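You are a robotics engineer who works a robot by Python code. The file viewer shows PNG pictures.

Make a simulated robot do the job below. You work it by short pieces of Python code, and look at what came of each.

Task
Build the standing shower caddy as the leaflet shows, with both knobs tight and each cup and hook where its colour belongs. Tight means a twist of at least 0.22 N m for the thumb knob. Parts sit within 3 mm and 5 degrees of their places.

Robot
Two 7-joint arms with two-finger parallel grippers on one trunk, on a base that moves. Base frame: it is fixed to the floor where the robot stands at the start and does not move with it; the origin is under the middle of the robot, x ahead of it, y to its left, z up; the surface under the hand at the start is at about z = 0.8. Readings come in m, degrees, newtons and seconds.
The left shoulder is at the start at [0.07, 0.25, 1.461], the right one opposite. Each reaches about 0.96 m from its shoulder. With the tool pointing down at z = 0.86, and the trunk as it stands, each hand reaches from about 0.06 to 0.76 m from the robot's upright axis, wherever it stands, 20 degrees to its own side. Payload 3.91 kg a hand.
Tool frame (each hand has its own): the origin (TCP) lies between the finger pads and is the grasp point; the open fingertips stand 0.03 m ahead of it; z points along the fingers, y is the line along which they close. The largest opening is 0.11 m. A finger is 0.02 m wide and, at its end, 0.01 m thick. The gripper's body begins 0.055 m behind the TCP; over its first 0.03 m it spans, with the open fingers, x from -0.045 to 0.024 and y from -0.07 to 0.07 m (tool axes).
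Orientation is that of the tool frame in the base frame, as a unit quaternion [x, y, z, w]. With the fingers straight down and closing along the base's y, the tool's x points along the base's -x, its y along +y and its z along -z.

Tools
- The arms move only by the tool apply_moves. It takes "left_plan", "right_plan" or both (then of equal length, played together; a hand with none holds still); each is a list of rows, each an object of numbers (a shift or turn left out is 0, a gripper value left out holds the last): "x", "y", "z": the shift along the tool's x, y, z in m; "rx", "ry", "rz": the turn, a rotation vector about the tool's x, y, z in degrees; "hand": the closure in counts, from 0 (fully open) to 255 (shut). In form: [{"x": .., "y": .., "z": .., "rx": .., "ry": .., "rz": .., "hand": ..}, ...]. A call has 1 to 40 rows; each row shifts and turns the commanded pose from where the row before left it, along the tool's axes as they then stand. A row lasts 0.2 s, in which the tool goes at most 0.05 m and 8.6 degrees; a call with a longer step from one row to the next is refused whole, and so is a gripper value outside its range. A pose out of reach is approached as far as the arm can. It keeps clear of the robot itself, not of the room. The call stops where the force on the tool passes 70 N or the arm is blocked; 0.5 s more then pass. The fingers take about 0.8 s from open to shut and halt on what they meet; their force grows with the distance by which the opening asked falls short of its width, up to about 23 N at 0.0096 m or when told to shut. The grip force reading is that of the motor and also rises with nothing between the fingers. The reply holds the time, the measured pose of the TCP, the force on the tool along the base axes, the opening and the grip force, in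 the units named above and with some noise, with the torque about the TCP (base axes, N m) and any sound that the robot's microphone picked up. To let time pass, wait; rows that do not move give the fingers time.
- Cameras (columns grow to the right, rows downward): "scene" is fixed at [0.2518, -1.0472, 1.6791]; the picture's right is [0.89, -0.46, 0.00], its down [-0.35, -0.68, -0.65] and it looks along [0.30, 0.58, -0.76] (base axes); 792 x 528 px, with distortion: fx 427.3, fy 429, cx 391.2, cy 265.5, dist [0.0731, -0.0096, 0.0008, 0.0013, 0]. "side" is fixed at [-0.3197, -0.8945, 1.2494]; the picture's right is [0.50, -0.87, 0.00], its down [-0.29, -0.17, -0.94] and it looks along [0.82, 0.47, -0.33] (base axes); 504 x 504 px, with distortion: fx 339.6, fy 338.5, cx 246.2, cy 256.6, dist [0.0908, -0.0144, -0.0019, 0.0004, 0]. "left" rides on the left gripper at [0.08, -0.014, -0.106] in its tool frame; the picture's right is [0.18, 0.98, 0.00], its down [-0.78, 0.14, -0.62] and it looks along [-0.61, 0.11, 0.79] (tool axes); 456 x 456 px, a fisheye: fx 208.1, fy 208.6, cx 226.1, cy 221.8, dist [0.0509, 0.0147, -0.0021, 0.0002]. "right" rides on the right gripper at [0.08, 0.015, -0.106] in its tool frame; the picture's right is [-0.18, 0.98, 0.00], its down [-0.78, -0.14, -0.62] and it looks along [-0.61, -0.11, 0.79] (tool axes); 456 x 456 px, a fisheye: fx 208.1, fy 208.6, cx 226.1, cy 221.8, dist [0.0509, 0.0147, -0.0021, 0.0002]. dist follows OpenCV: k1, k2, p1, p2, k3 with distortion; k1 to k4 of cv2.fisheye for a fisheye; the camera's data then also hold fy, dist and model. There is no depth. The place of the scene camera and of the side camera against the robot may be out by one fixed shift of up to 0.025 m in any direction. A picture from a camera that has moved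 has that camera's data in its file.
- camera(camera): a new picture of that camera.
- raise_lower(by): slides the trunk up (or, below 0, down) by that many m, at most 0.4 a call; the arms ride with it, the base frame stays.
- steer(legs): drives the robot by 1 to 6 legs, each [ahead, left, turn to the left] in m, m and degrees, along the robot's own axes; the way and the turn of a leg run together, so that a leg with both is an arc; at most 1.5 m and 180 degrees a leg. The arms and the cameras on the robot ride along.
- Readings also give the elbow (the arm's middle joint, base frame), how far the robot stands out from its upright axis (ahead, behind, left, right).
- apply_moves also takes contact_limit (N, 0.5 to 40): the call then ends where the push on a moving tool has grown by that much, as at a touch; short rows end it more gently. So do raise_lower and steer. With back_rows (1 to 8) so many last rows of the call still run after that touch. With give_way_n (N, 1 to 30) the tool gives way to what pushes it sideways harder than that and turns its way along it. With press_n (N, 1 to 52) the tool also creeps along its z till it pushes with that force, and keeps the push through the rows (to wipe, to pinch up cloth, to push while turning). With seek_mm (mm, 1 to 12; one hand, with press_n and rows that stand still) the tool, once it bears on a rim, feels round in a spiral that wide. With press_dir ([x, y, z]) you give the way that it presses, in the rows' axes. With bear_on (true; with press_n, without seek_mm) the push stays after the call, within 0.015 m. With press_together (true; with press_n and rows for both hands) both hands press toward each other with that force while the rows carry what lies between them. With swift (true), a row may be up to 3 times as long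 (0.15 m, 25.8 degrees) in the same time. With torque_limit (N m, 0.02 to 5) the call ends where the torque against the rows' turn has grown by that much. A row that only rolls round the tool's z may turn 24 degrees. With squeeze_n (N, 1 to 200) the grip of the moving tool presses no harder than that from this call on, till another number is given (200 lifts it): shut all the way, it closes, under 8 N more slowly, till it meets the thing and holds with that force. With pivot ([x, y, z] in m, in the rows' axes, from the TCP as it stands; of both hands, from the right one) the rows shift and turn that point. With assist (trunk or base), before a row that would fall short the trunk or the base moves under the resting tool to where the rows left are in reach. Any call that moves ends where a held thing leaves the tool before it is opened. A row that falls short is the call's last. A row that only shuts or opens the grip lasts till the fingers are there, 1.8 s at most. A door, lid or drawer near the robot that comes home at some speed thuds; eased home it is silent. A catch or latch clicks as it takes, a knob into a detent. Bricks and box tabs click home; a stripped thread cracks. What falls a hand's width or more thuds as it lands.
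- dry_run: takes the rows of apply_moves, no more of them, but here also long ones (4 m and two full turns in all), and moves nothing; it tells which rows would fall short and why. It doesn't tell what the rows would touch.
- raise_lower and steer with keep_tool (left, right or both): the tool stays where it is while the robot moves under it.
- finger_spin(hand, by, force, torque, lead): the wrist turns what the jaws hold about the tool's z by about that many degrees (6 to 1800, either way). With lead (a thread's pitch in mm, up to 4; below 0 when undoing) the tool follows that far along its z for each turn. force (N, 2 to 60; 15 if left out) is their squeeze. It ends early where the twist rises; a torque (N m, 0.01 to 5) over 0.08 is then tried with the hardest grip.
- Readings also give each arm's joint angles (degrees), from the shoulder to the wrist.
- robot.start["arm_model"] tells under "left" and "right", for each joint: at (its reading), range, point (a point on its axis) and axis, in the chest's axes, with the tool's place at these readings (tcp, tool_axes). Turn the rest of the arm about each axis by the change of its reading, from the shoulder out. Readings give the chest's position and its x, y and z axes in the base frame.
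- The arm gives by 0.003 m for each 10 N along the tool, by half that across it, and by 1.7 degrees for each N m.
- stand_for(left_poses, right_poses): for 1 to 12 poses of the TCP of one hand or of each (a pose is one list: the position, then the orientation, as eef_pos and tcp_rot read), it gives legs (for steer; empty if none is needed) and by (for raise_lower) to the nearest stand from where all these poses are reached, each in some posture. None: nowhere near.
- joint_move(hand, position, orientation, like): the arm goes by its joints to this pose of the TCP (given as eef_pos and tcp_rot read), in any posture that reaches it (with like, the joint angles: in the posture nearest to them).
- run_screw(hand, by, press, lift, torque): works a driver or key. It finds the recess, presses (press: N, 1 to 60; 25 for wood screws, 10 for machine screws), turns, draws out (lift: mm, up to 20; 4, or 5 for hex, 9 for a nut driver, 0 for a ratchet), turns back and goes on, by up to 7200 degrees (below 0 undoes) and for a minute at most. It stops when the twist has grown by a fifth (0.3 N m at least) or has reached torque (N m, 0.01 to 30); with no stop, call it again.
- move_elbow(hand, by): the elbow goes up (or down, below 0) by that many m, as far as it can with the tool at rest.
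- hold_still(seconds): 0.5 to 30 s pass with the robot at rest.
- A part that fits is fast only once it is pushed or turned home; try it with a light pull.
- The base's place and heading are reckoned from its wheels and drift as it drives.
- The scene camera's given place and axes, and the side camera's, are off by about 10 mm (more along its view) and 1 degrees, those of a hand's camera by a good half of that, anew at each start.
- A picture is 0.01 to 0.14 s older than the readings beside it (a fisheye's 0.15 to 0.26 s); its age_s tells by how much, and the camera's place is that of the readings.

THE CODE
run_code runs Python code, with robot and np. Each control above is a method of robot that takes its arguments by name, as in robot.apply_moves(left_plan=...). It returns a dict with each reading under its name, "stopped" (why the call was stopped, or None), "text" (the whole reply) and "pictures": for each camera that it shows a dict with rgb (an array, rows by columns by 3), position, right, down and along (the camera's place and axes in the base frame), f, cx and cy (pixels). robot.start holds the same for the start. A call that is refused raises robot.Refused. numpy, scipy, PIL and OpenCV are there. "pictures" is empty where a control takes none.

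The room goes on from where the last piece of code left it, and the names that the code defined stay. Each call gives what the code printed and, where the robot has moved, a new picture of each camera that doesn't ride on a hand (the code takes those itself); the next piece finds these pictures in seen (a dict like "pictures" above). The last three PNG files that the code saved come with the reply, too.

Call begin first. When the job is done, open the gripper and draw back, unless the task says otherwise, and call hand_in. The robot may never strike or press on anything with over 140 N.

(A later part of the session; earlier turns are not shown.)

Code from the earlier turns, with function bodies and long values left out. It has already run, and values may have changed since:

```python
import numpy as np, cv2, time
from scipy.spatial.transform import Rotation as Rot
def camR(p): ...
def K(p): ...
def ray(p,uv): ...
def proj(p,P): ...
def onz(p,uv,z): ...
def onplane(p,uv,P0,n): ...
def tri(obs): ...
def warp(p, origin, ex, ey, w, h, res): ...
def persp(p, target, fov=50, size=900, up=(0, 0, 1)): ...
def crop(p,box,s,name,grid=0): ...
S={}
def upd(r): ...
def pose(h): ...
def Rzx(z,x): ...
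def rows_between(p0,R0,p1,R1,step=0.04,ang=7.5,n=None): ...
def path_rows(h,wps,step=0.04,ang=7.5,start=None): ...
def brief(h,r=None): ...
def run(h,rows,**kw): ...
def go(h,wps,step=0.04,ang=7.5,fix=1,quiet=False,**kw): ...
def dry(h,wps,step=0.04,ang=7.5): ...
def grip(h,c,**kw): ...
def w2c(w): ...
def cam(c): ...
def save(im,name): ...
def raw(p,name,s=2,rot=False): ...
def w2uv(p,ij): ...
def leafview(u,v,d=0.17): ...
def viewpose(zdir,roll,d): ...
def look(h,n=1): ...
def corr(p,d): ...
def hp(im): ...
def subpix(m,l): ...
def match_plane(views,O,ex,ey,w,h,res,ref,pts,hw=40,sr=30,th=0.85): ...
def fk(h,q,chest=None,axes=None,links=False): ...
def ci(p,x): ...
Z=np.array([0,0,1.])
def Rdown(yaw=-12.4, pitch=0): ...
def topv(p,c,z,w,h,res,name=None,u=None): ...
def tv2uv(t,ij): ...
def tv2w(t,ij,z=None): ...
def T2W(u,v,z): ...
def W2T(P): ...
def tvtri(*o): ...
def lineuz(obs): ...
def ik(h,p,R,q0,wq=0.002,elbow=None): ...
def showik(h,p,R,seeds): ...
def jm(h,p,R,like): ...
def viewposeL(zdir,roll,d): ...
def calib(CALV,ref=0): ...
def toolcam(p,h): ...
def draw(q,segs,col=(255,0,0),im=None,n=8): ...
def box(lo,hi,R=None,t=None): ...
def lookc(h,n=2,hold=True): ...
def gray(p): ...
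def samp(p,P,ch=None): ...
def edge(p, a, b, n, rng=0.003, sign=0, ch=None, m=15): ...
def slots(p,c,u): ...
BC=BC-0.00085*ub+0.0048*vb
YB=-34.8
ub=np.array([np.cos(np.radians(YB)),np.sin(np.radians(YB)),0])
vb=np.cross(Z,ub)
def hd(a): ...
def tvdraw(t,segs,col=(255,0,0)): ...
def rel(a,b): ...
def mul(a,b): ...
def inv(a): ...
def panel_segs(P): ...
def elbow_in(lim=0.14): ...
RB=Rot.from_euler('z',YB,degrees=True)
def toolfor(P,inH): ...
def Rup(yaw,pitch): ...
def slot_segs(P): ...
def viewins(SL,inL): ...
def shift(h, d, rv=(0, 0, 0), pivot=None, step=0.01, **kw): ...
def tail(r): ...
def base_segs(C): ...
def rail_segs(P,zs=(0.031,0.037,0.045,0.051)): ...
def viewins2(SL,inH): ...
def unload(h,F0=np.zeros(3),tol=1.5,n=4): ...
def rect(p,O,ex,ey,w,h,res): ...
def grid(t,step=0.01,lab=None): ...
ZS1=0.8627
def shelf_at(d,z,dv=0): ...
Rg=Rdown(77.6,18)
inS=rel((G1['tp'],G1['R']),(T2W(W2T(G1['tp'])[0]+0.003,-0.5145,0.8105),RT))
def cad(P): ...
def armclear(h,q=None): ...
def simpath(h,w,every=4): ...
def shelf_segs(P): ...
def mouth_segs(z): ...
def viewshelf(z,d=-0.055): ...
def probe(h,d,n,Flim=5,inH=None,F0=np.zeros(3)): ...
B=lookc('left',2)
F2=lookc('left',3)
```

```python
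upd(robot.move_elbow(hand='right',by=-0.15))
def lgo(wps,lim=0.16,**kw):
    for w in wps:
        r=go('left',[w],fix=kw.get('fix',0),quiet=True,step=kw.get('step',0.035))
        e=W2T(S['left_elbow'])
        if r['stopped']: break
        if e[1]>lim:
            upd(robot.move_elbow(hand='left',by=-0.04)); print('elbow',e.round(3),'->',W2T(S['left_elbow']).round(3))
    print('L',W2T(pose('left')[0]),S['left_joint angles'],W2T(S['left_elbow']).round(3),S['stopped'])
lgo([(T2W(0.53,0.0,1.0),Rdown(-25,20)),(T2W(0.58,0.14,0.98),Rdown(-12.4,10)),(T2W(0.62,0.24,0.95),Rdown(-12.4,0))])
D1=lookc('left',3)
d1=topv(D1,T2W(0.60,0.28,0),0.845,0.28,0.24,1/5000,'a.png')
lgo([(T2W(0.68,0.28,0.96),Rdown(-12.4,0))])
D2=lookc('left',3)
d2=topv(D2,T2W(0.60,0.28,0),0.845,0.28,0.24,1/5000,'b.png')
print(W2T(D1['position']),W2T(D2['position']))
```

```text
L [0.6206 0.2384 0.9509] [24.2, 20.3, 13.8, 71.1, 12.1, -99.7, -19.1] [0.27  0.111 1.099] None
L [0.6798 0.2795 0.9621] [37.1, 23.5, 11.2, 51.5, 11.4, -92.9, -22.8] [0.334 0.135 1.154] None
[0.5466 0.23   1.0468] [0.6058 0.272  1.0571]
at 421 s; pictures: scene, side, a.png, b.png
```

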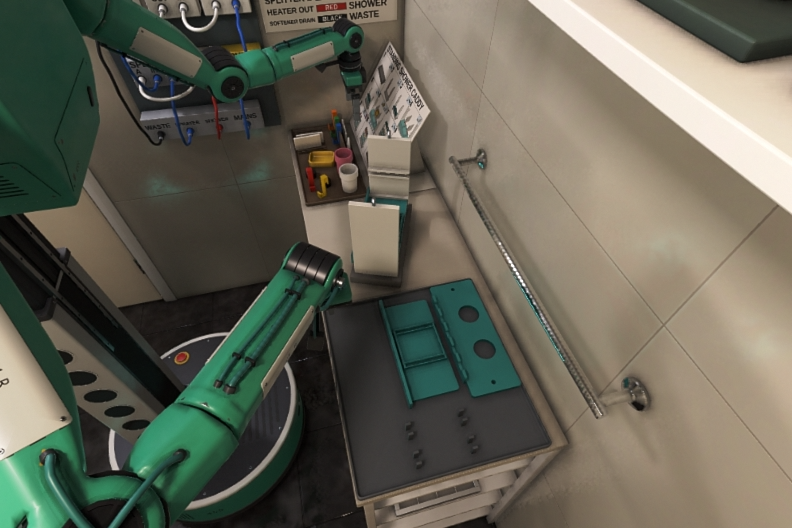

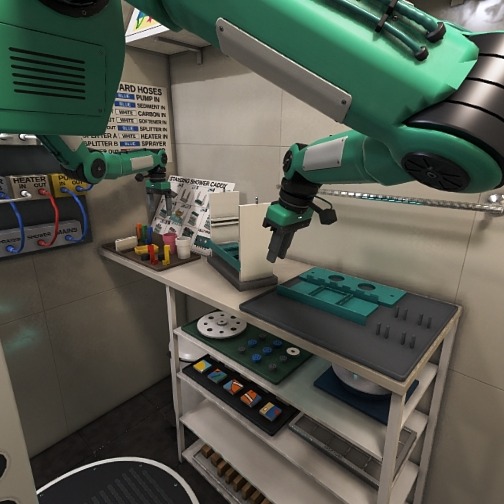

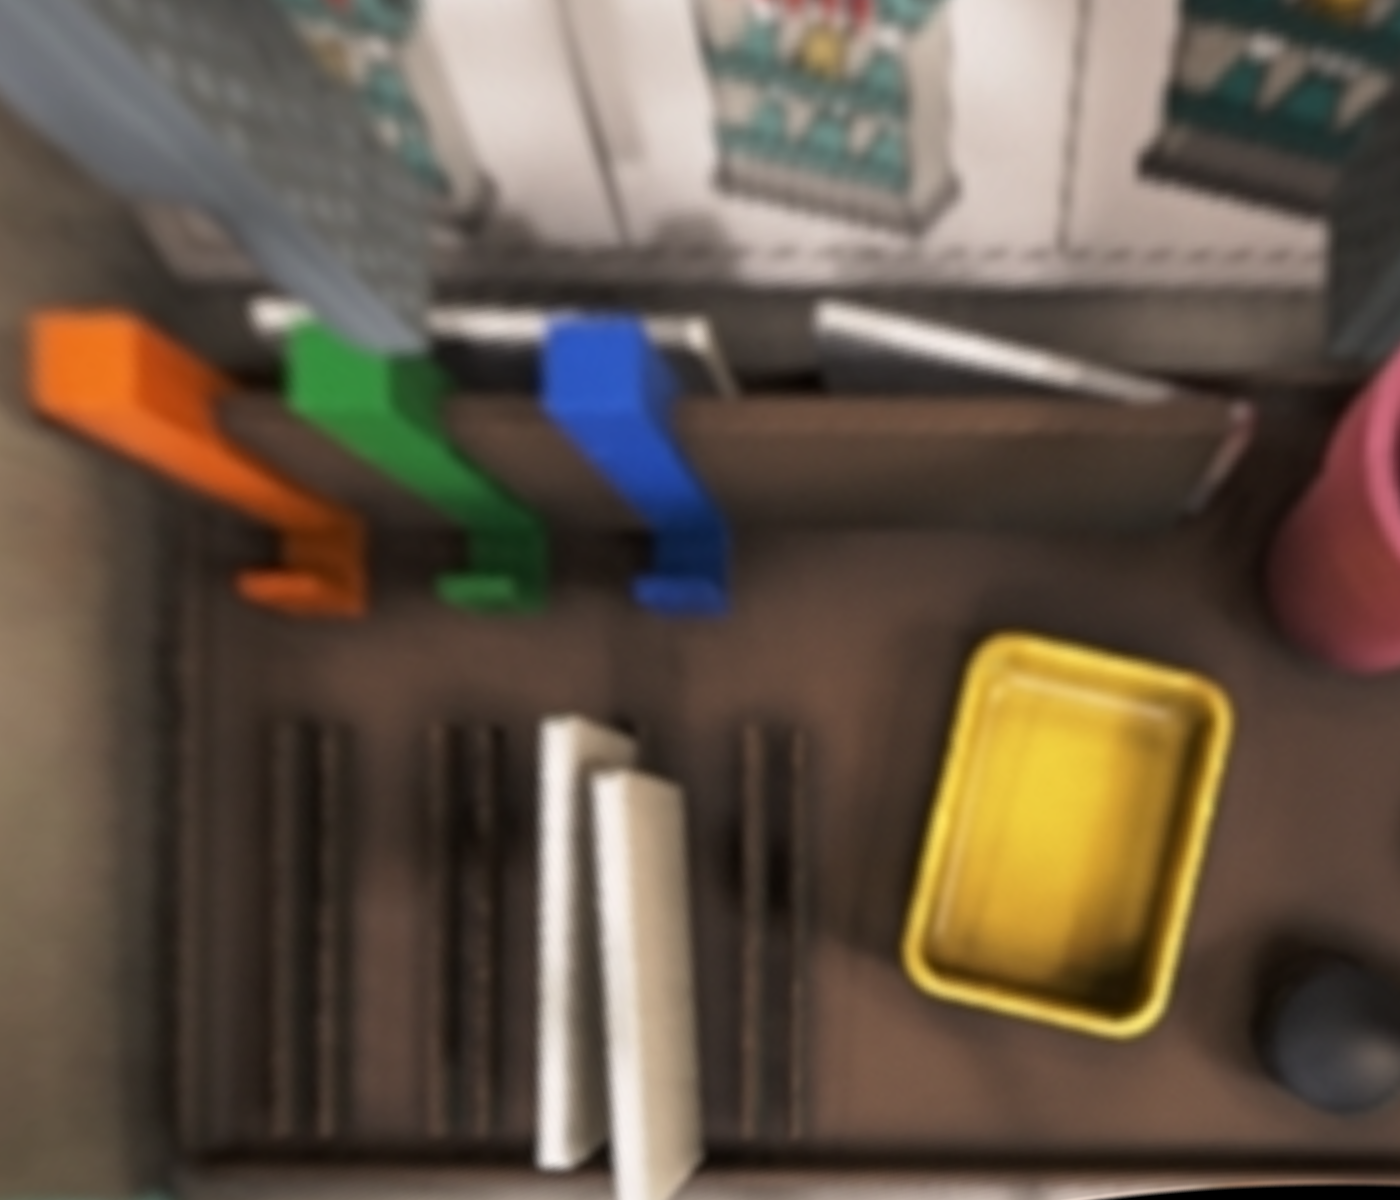

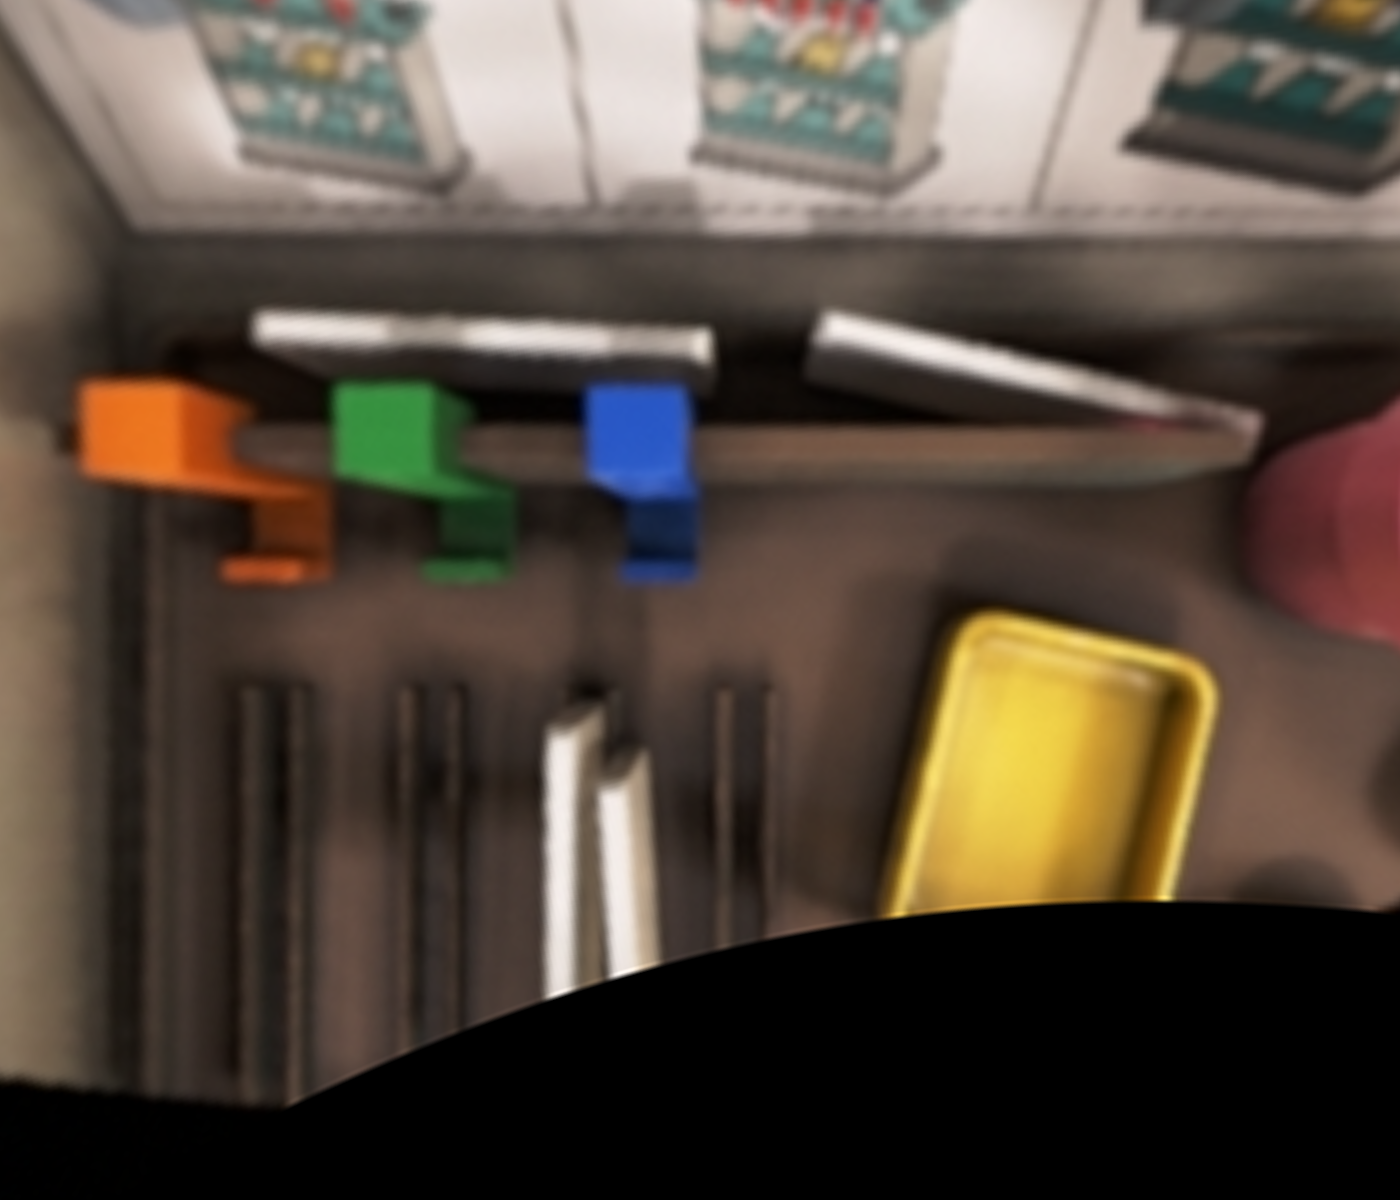

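```python
lgo([(T2W(0.57,0.28,0.94),Rdown(-12.4,0))])
D3=lookc('left',3)
d3=topv(D3,T2W(0.58,0.28,0),0.848,0.28,0.26,1/4000,'a.png')
for n,a,b in [('Dc L',(252,315),(254,326)),('Dc R',(708,331),(712,343)),('Dd L',(820,316),(822,326)),('Dd R',(1250,415),(1257,425)),('Da back',(560,718),(564,730)),('Db back',(610,772),(615,785)),
 ('org TL',(30,318),(80,383)),('org BR',(135,405),(183,475)),('grn BR',(388,408),(436,477)),('blu TL',(547,320),(587,385)),('blu BR',(640,408),(685,478)),('blu tip',(637,590),(621,570)),('blu foot',(728,612),(697,580)),('rack R',(1235,415),(1243,442)),('rib',(752,728),(724,690)),('dish',(1010,635),(988,612))]:
    X,e=tvtri((d1,a),(d2,b)); print(n,W2T(X),e)
print(W2T(D3['position']))
```

```text
L [0.5705 0.2808 0.9371] [17.8, 22.8, 18.7, 74.6, 14.8, -98.9, -23.1] [0.232 0.131 1.086] None
Dc L [0.6538 0.3663 0.8505] 0.4
Dc R [0.6502 0.2772 0.8513] 0.3
Dd L [0.6539 0.2557 0.8499] 0.3
Dd R [0.634  0.1719 0.8517] 0.1
Da back [0.5752 0.3058 0.8516] 0.4
Db back [0.5647 0.2958 0.8523] 0.4
org TL [0.6372 0.382  0.8802] 0.1
org BR [0.6219 0.3636 0.882 ] 0.5
grn BR [0.6214 0.322  0.882 ] 0.3
blu TL [0.6373 0.2973 0.8791] 0.5
blu BR [0.6213 0.2808 0.8822] 0.3
blu tip [0.6061 0.2974 0.8299] 0.1
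blu foot [0.6042 0.2811 0.8173] 0.7
rack R [0.6302 0.1776 0.8594] 0.6
rib [0.5786 0.2756 0.8144] 0.0
dish [0.5972 0.2173 0.8255] 0.5
[0.4966 0.2722 1.0336]
at 423 s; pictures: scene, side, a.png
```

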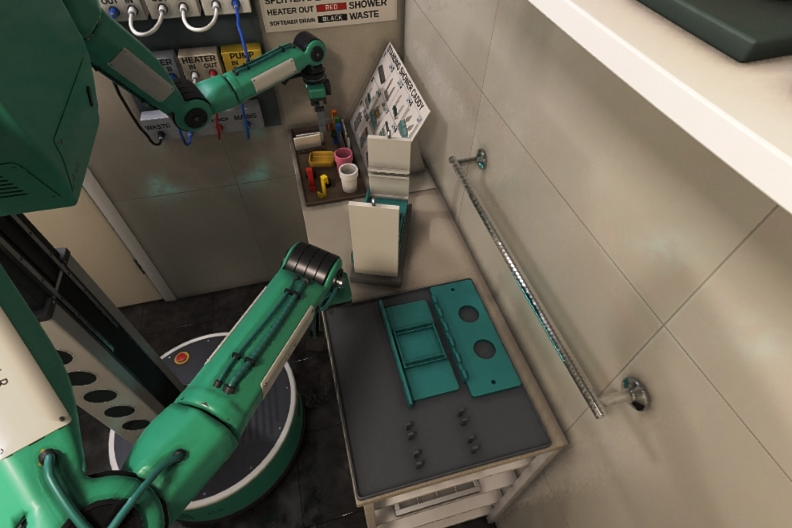

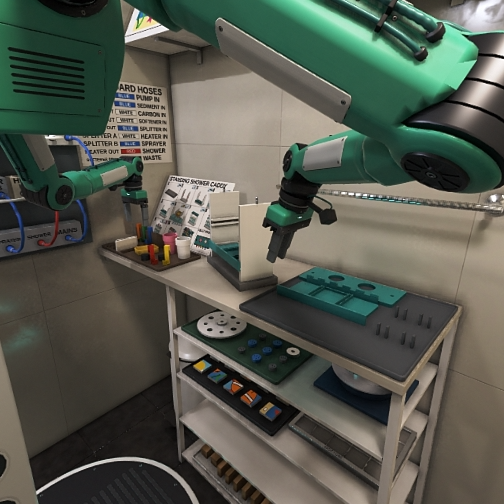

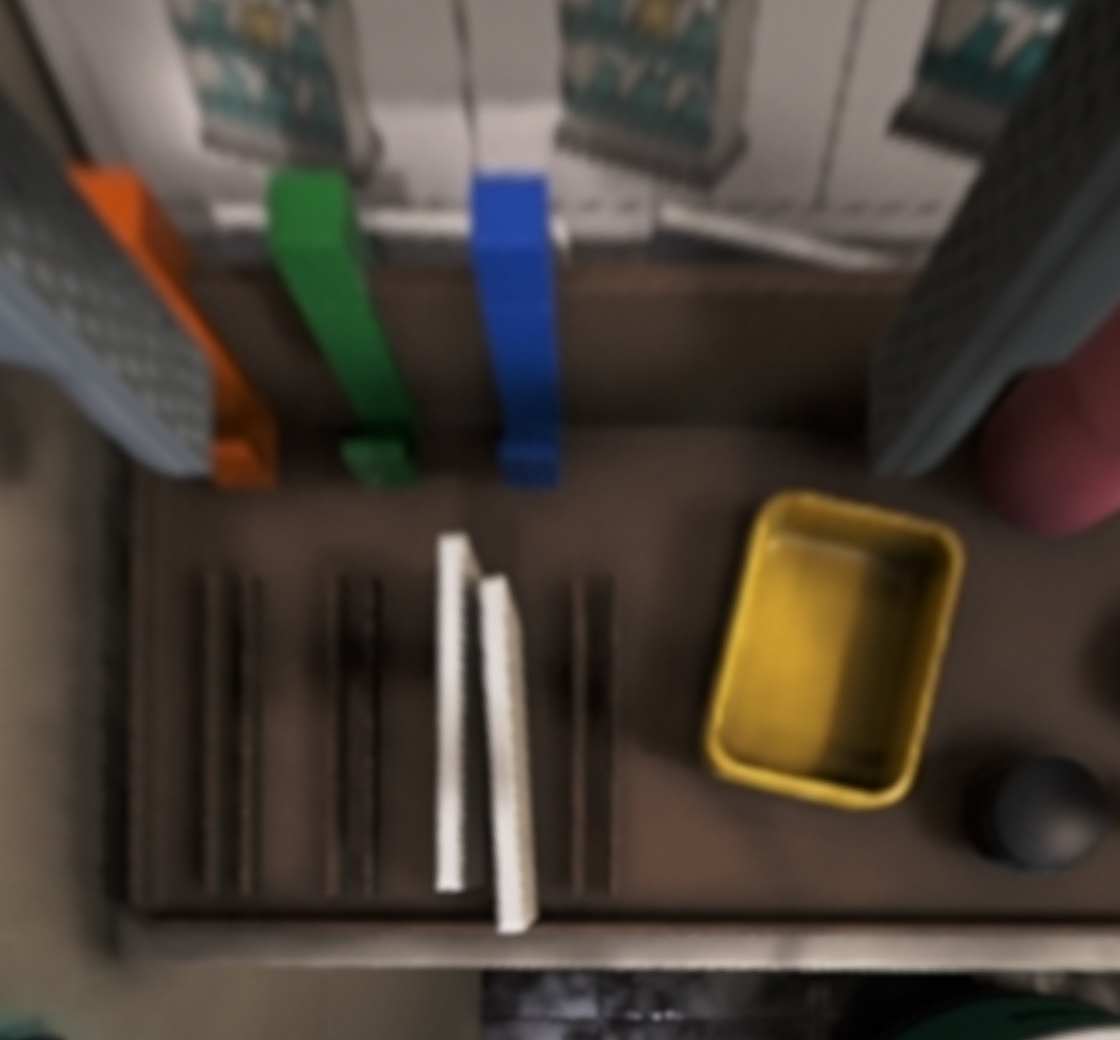

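```python
for n,ij in [('Db back',(492,577)),('Db front',(512,932)),('Da back',(452,535)),('Da front',(450,891))]: print(n,W2T(tv2w(d3,ij,0.851)))
a=tv2w(d3,(492,577),0.851); b=tv2w(d3,(512,932),0.851)
cD=(a+b)/2; yD=np.degrees(np.arctan2(*(a-b)[[1,0]])); print(W2T(cD),yD,np.linalg.norm(a-b))
# wall distance from the tray's edge and wall line
lgo([(T2W(0.55,0.26,0.95),Rdown(15,0)),(T2W(0.53,0.26,0.95),Rdown(45,0)),(T2W(0.52,0.27,0.94),Rdown(yD+90,0))],lim=0.15)
```

```text
Db back [0.5646 0.2966 0.851 ]
Db front [0.4773 0.2917 0.851 ]
Da back [0.575  0.3064 0.851 ]
Da front [0.4874 0.3069 0.851 ]
[0.521  0.2941 0.851 ] -9.186252112198671 0.08745385513161257
L [0.5218 0.2708 0.9387] [20.4, 5.6, 42.1, 84.8, -9.5, -103.7, 49.5] [0.252 0.023 1.064] None
at 427 s; pictures: scene, side
```

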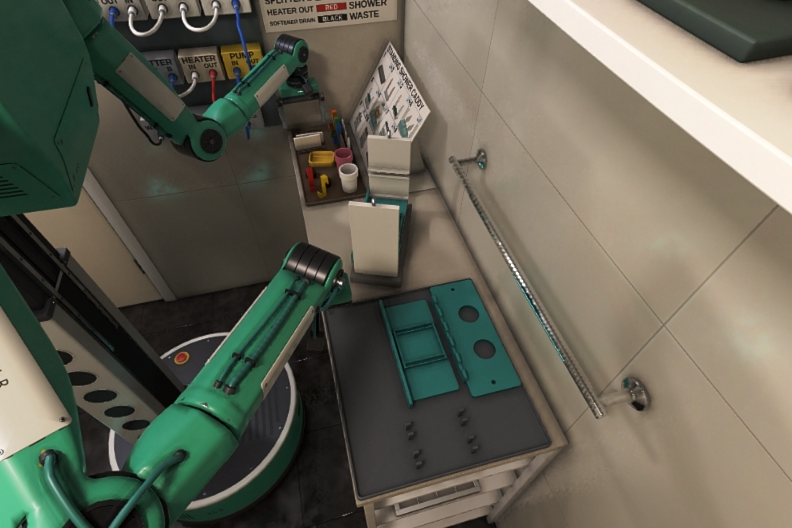

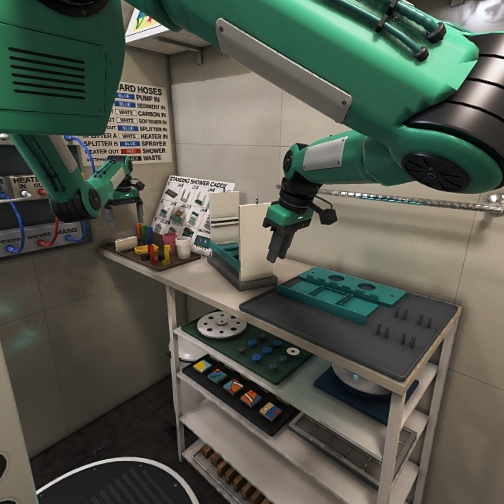

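```python
DL=0.044; DH=0.044
def div_segs(P): return box([-DL,-0.003,0],[DL,0.003,DH],P[1],P[0])
def finger_segs(p,w=None):
    w=p['w'] if w is None else w
    return sum([box([-0.01,sg*w/2,0.005],[0.01,sg*(w/2+0.01),0.03],p['R'],p['tp']) for sg in(1,-1)],[])
def Rz(a): return Rot.from_euler('z',a,degrees=True)
Db=(cD-Z*DH,Rz(yD)); Da=(T2W(0.5312,0.3066,0.851-DH),Rz(-12.7))
grip('left',w2c(0.102))
gp=cD-Db[1].apply([0,0.005,0]); gp[2]=0.851-0.02+0.03
go('left',[(gp+Z*0.028,Rdown(yD+90))],step=0.02)
p=lookc('left',3); print(rel(Db,(p['tp'],p['R']))[0])
q=persp(p,cD,60,900,up=Db[1].apply([0,1,0]))
im=draw(q,div_segs(Db)); im=draw(q,div_segs(Da),(0,255,0),im); save(draw(q,finger_segs(p),(0,0,255),im)[150:750],'a.png')
```

```text
left t 428.9 pos [0.5706 0.1695 0.8901] z [-0.003  0.003 -1.   ] x [-0.161 -0.987 -0.003] F [0.3, -0.9, -0.3] T [-0.01, -0.01, -0.02] w 0.1023 gf 0.2 stopped None
[-0.0006 -0.006   0.0825]
at 429 s; pictures: scene, side, a.png
```

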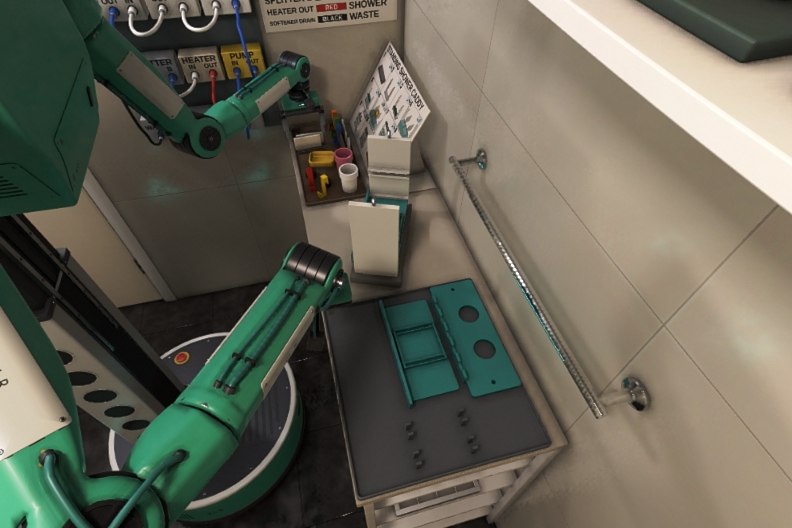

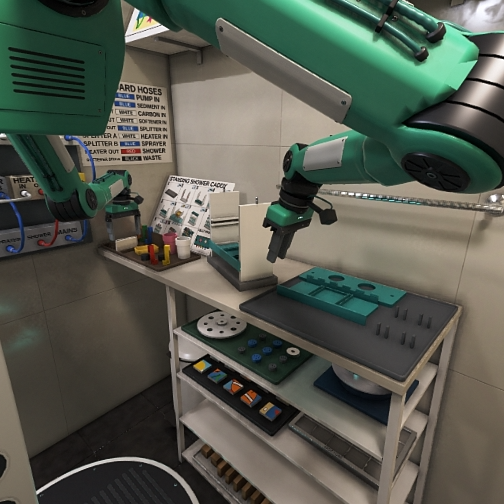

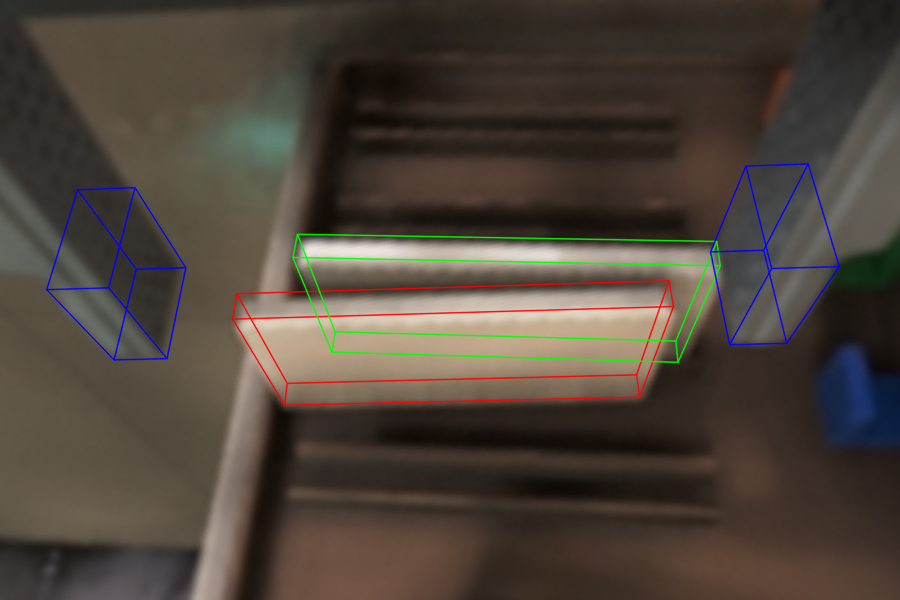

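```python
r=shift('left',[0,0,-0.0285],step=0.004,contact_limit=3); brief('left')
if not r['stopped']:
    grip('left',255); brief('left')
    G=lookc('left',3); inD=rel((G['tp'],G['R']),Db); print(inD[0],np.degrees(inD[1].as_rotvec()))
    shift('left',[0,0,0.06],step=0.006,contact_limit=4); brief('left')
    p=lookc('left',3); P=mul((p['tp'],p['R']),inD)
    q=persp(p,P[0]+Z*0.022,55,900,up=P[1].apply([0,1,0])); save(np.vstack([draw(q,div_segs(P))[250:650],q['rgb'][250:650]]),'a.png')
```

```text
left t 431.4 pos [0.5705 0.17   0.8608] z [-0.003  0.003 -1.   ] x [-0.161 -0.987 -0.003] F [0.3, 0.1, 0.8] T [0.0, -0.02, 0.01] w 0.1023 gf 0.1 stopped None
left t 432.4 pos [0.5709 0.1704 0.8613] z [-0.003  0.003 -1.   ] x [-0.161 -0.987 -0.003] F [0.3, 0.1, -0.4] T [-0.02, -0.03, 0.02] w 0.0867 gf 23.1 stopped None
[-0.0047 -0.0002  0.0547] [-127.2429  127.2905    0.3739]
left t 435.9 pos [0.5717 0.1706 0.9219] z [-0.003  0.003 -1.   ] x [-0.161 -0.987 -0.003] F [0.6, 0.5, -0.3] T [0.03, 0.0, -0.01] w 0.0867 gf 23.2 stopped None
at 436 s; pictures: scene, side, a.png
```

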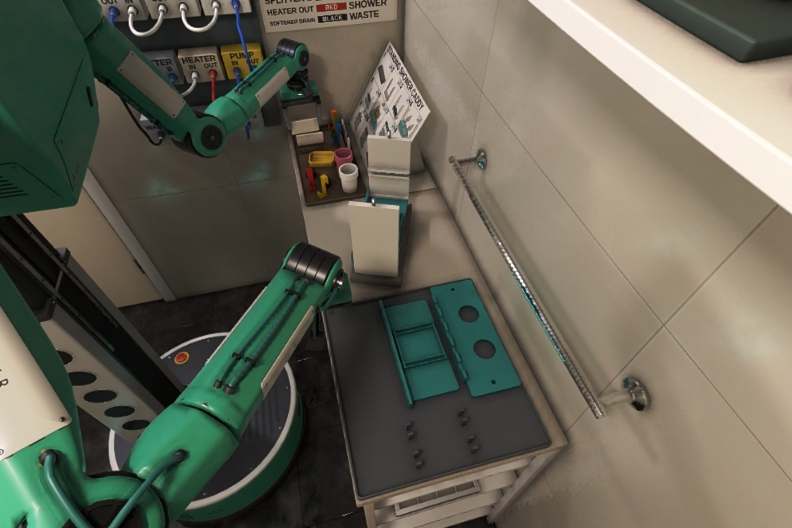

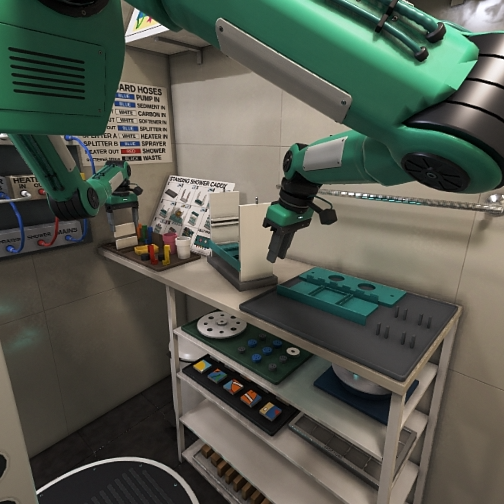

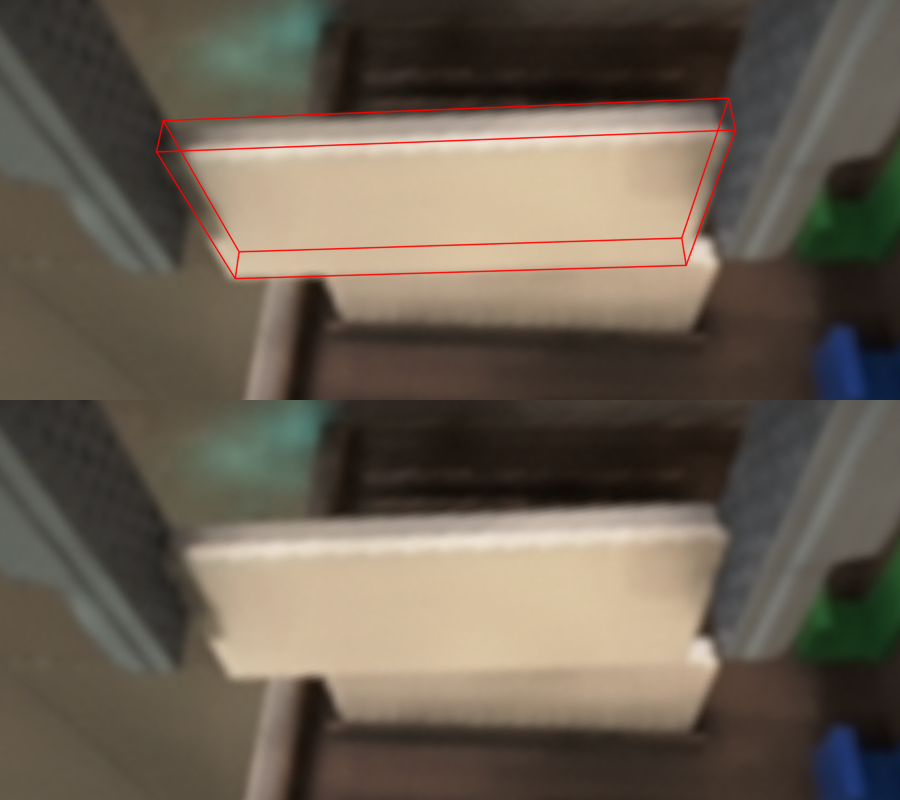

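```python
DH=0.042; ZR1=0.8745
def groove(sg,zr): return (np.array([BC[0],BC[1],zr])+vb*sg*0.0419+ub*0.0005,RB)
def groove_segs(G): return box([-0.045,-0.004,0],[0.045,0.004,0],G[1],G[0])
GV=groove(1,ZR1)
tg=toolfor((GV[0]+Z*0.02,GV[1]),inD)
w=[(T2W(0.52,0.2,1.0),None),(tg[0]-ub*0.15+Z*0.05,tg[1]),(tg[0]+Z*0.03,tg[1]),tg]
simpath('left',w,3); r=dry('left',w)
```

```text
[  20.    4.   41.   87.  -11. -105.   50.] 0.0 [[0.25, 0.01, 1.06], [0.52, 0.26, 1.14]] (0.274, 'Lpanel')
[  19.   -4.   34.  101.  -16. -114.   52.] 0.0 [[0.25, -0.05, 1.06], [0.52, 0.16, 1.19]] (0.221, 'Lpanel')
[  15.  -13.   24.  106.  -20. -114.   51.] 0.0 [[0.22, -0.11, 1.06], [0.53, 0.05, 1.19]] (0.149, 'Lpanel')
[  12.  -21.   13.  106.  -25. -112.   52.] 0.0 [[0.2, -0.16, 1.07], [0.53, -0.06, 1.19]] (0.116, 'Lpanel')
[  20.  -22.    9.   90.  -25. -107.   59.] 0.0 [[0.25, -0.18, 1.09], [0.61, -0.13, 1.18]] (0.083, 'Lpanel')
[ 30. -21.  11.  69. -24. -97.  65.] 0.0 [[0.31, -0.17, 1.11], [0.68, -0.16, 1.14]] (0.042, 'Lstud')
every row is in reach
at 436 s; pictures: scene, side
```

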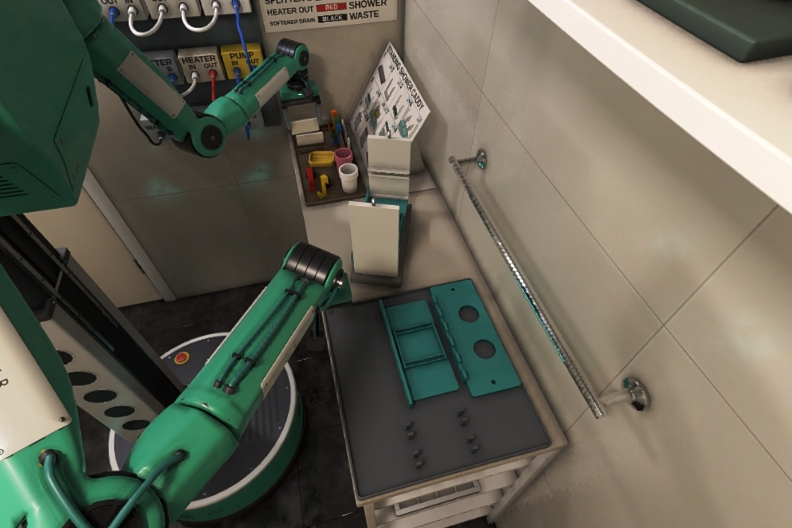

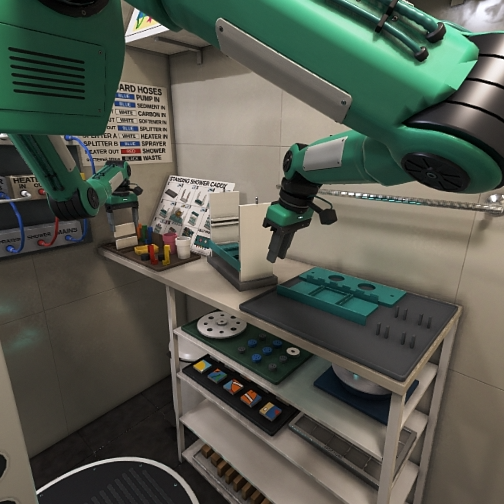

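```python
lgo(w[:2]); print(armclear('left'))
go('left',w[2:],step=0.02,contact_limit=6); print(armclear('left'),S['left_joint angles'])
def viewdiv(GV,inD,name='a.png'):
    p=lookc('left',4); P=mul((p['tp'],p['R']),inD); rr=rel(GV,P); print('div',(rr[0]*1000).round(1),np.degrees(rr[1].as_rotvec()).round(2))
    up=-p['R'].apply([1,0,0])
    q=persp(p,GV[0]+Z*0.005,42,1100,up=up); q['rgb']=(255*(q['rgb']/255.)**0.7).astype(np.uint8)
    save(np.vstack([draw(q,groove_segs(GV),(255,255,0),draw(q,div_segs(P)))[250:700],q['rgb'][250:700]]),name); return p,q
p,q=viewdiv(GV,inD)
```

```text
L [ 0.5388 -0.0989  0.9962] [10.6, -9.0, -2.8, 104.5, -9.5, -115.2, 68.2] [ 0.19  -0.093  1.045] None
{'fore': (0.128, 'Lpanel'), 'wrist': (0.116, 'Lpanel'), 'elbow': (0.333, 'Rpanel')}
left t 449.6 pos [ 0.6266 -0.2958  0.948 ] z [-0.004 -0.    -1.   ] x [-0.572 -0.82   0.003] F [0.4, 0.7, -1.1] T [-0.01, 0.04, 0.01] w 0.0867 gf 22.4 stopped None
{'fore': (0.055, 'Lstud'), 'wrist': (0.043, 'Lstud'), 'elbow': (0.23, 'Rpanel')} [28.7, -10.6, -3.8, 70.6, -7.5, -100.2, 74.7]
div [ 0.1  0.3 19. ] [-0.26  0.02 -0.04]
at 450 s; pictures: scene, side, a.png
```

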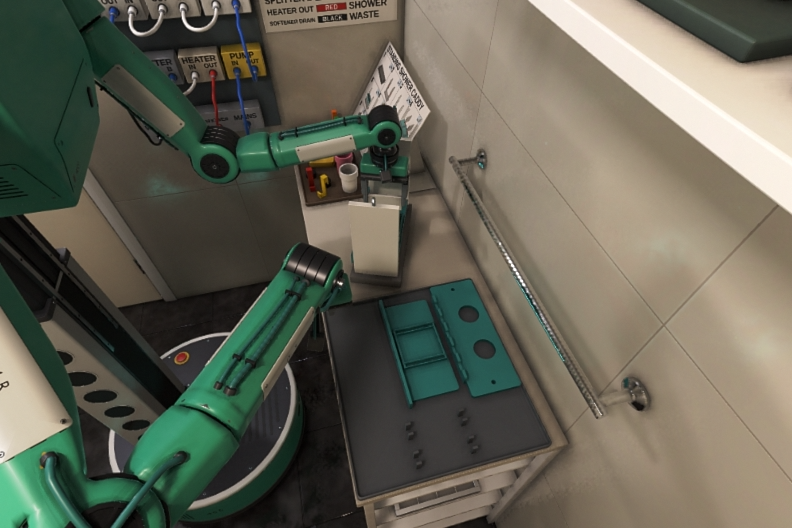

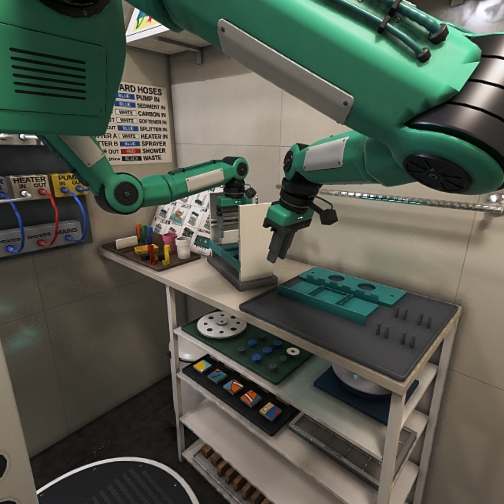

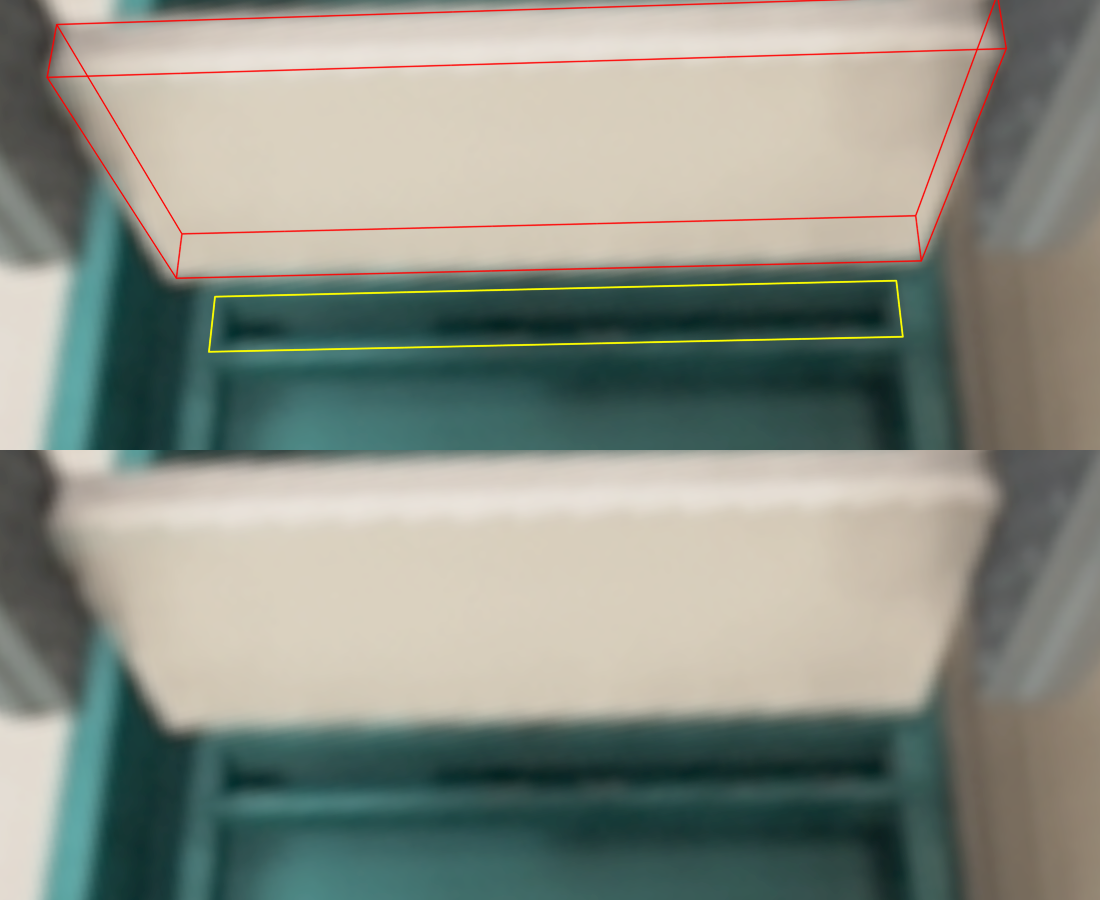

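```python
shift('left',RB.apply([0.0004,0.0007,-0.012]),(0,0,-0.3))
r=shift('left',[0,0,-0.02],step=0.002,contact_limit=3); brief('left')
p,q=viewdiv(GV,inD)
```

```text
STOPPED: stopped in row 10 (left hand): the force on the tool changed by as much as was asked; the commanded pose now lies on the row's line, as far along as the tool got
left t 453.5 pos [ 0.6249 -0.2966  0.9237] z [-0.004 -0.    -1.   ] x [-0.572 -0.82   0.003] F [0.5, -0.1, 0.4] T [0.04, -0.01, 0.04] w 0.0867 gf 22.5 stopped stopped in row 10 (left hand): the force on the tool changed by as much as was asked; the commanded pose now lies on the row's line, as far along as the tool got
div [-0.6 -0.2 -5.5] [-0.19  0.03 -0.09]
at 454 s; pictures: scene, side, a.png
```

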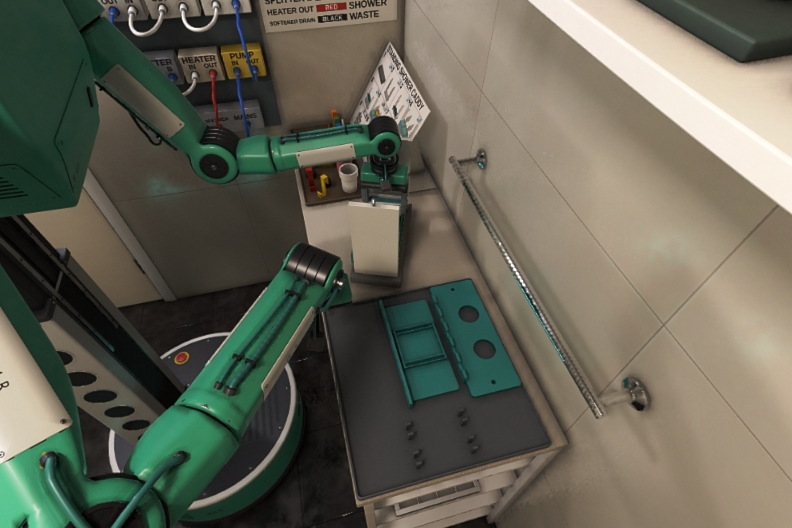

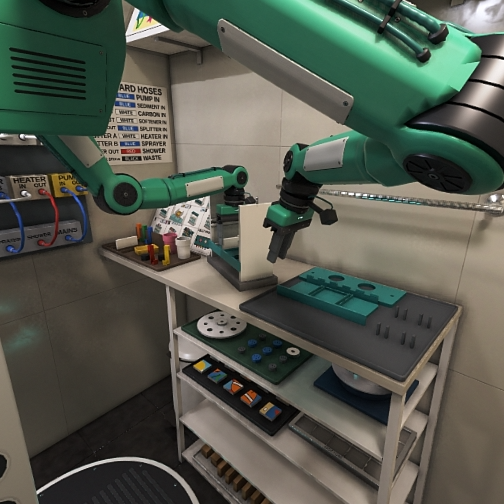

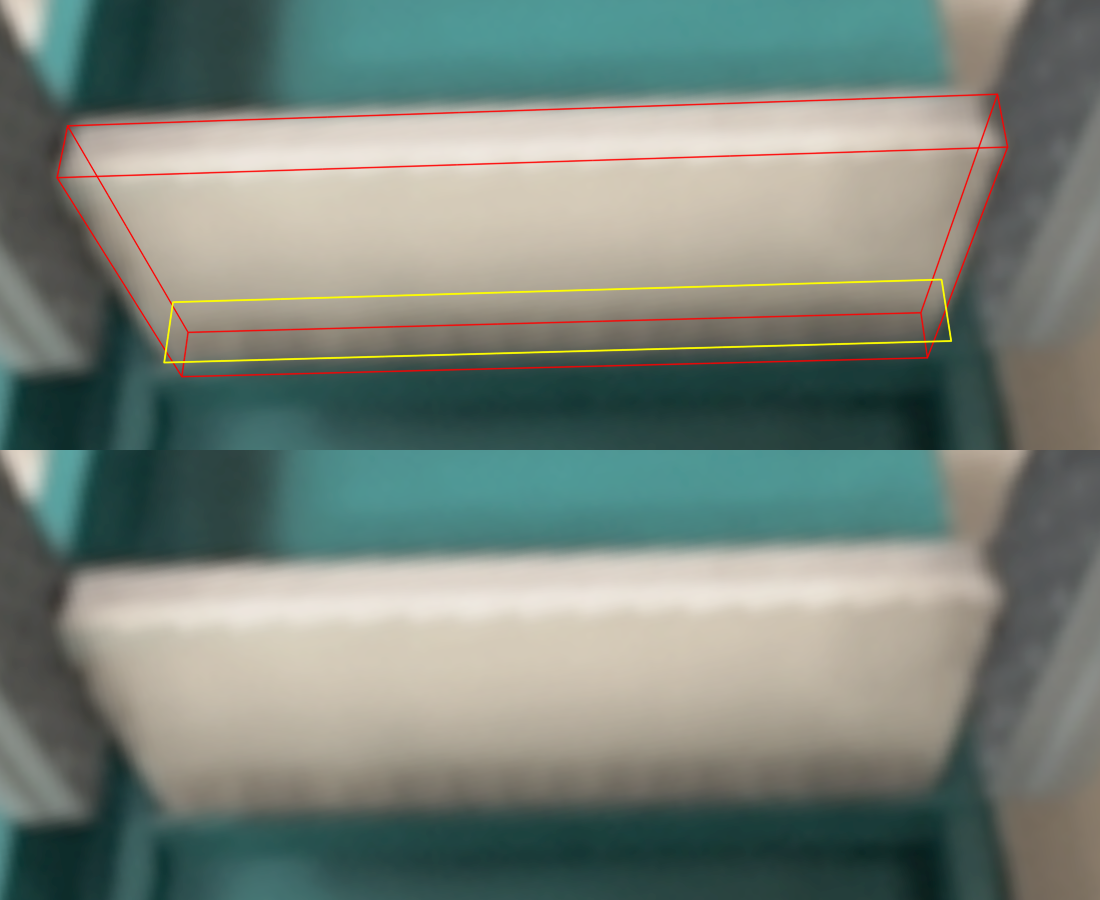

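```python
probe('left',-Z*0.0012,4,5,inD)
unload('left',tol=1.5)
grip('left',w2c(0.10))
shift('left',Z*0.04,step=0.01)
p=lookc('left',4); P=(GV[0]-Z*0.008,GV[1])
q=persp(p,GV[0]+Z*0.01,38,1000,up=vb); q['rgb']=(255*(q['rgb']/255.)**0.7).astype(np.uint8)
save(draw(q,div_segs(P))[250:700],'a.png')
```

```text
[ 0.2 40.8 45.9] [-0.6  0.8  2.3] [ 0.06 -0.03  0.02]
[ 0.4 40.8 45.9] [-1.6 -0.4  6.8] [-0.    0.04  0.01]
force [ 0.09 -0.1  -0.2 ]
at 461 s; pictures: scene, side, a.png
```

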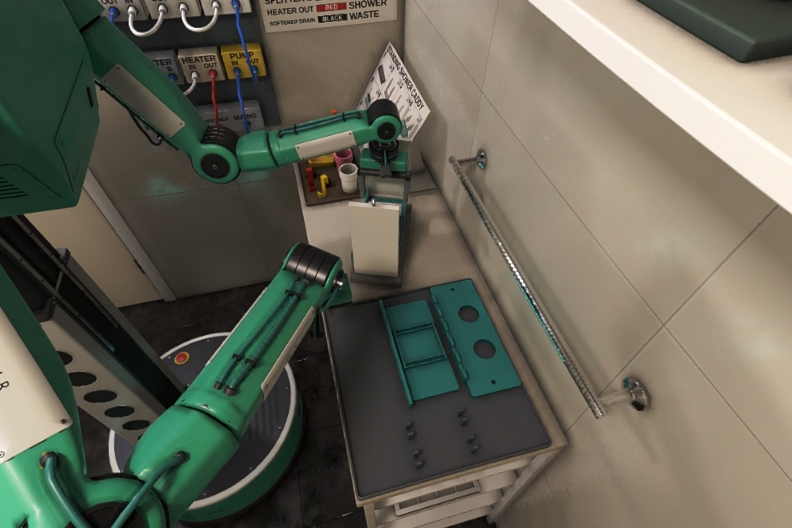

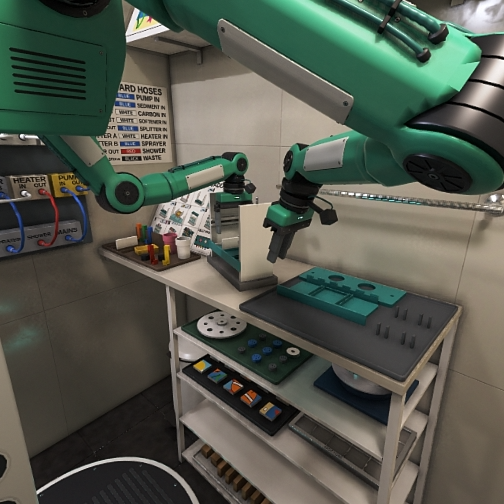

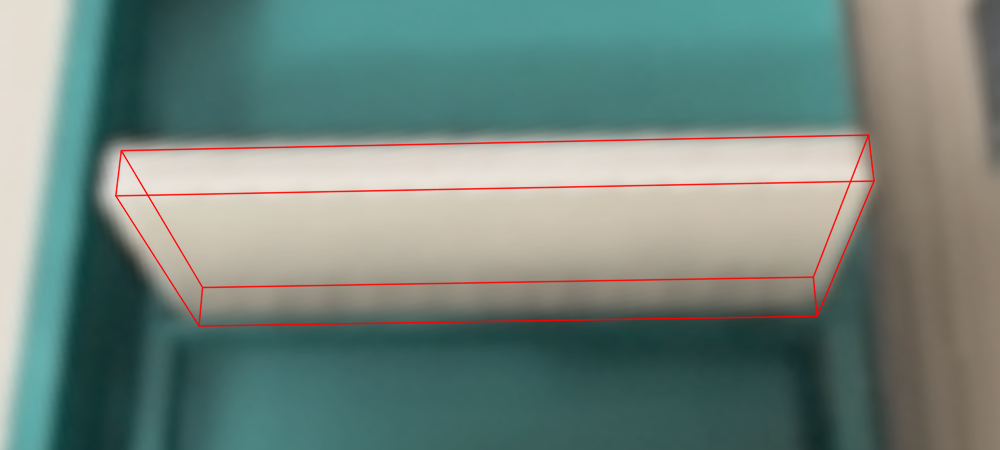

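```python
DH=0.044
def pickdiv_hover(D,yawoff=90,dy=0,w=0.102):
    global gp,Rg
    yD=np.degrees(D[1].as_rotvec()[2]); Rg=Rdown(yD+yawoff)
    gp=D[0]+D[1].apply([0,dy,0]); gp[2]=D[0][2]+DH-0.018+0.03
    grip('left',w2c(w))
    go('left',[(gp+Z*0.035,Rg)],step=0.02,contact_limit=5)
    p=lookc('left',3); print(rel(D,(p['tp'],p['R']))[0],W2T(S['left_elbow']))
    q=persp(p,D[0]+Z*0.03,60,900,up=-p['R'].apply([1,0,0]))
    save(draw(q,finger_segs(p),(0,0,255),draw(q,div_segs(D)))[150:750],'a.png'); return p
shift('left',-ub*0.15+Z*0.02,step=0.03)
Da=(T2W(0.5312,0.3062,0.805),Rz(-12.7))
lgo([(T2W(0.53,0.1,0.98),Rdown(70)),(T2W(0.53,0.28,0.94),Rdown(77.3))])
p=pickdiv_hover(Da)
```

```text
L [0.5278 0.2816 0.9411] [14.5, 16.4, 29.1, 82.5, 7.1, -102.9, 58.6] [0.214 0.092 1.067] None
left t 471.1 pos [0.5835 0.1858 0.8948] z [-0.004 -0.001 -1.   ] x [-0.216 -0.976  0.002] F [0.0, -0.4, -0.7] T [0.02, -0.01, 0.01] w 0.1019 gf 0.0 stopped None
[-0.0003  0.0006  0.0897] [0.2178 0.1023 1.0743]
at 472 s; pictures: scene, side, a.png
```

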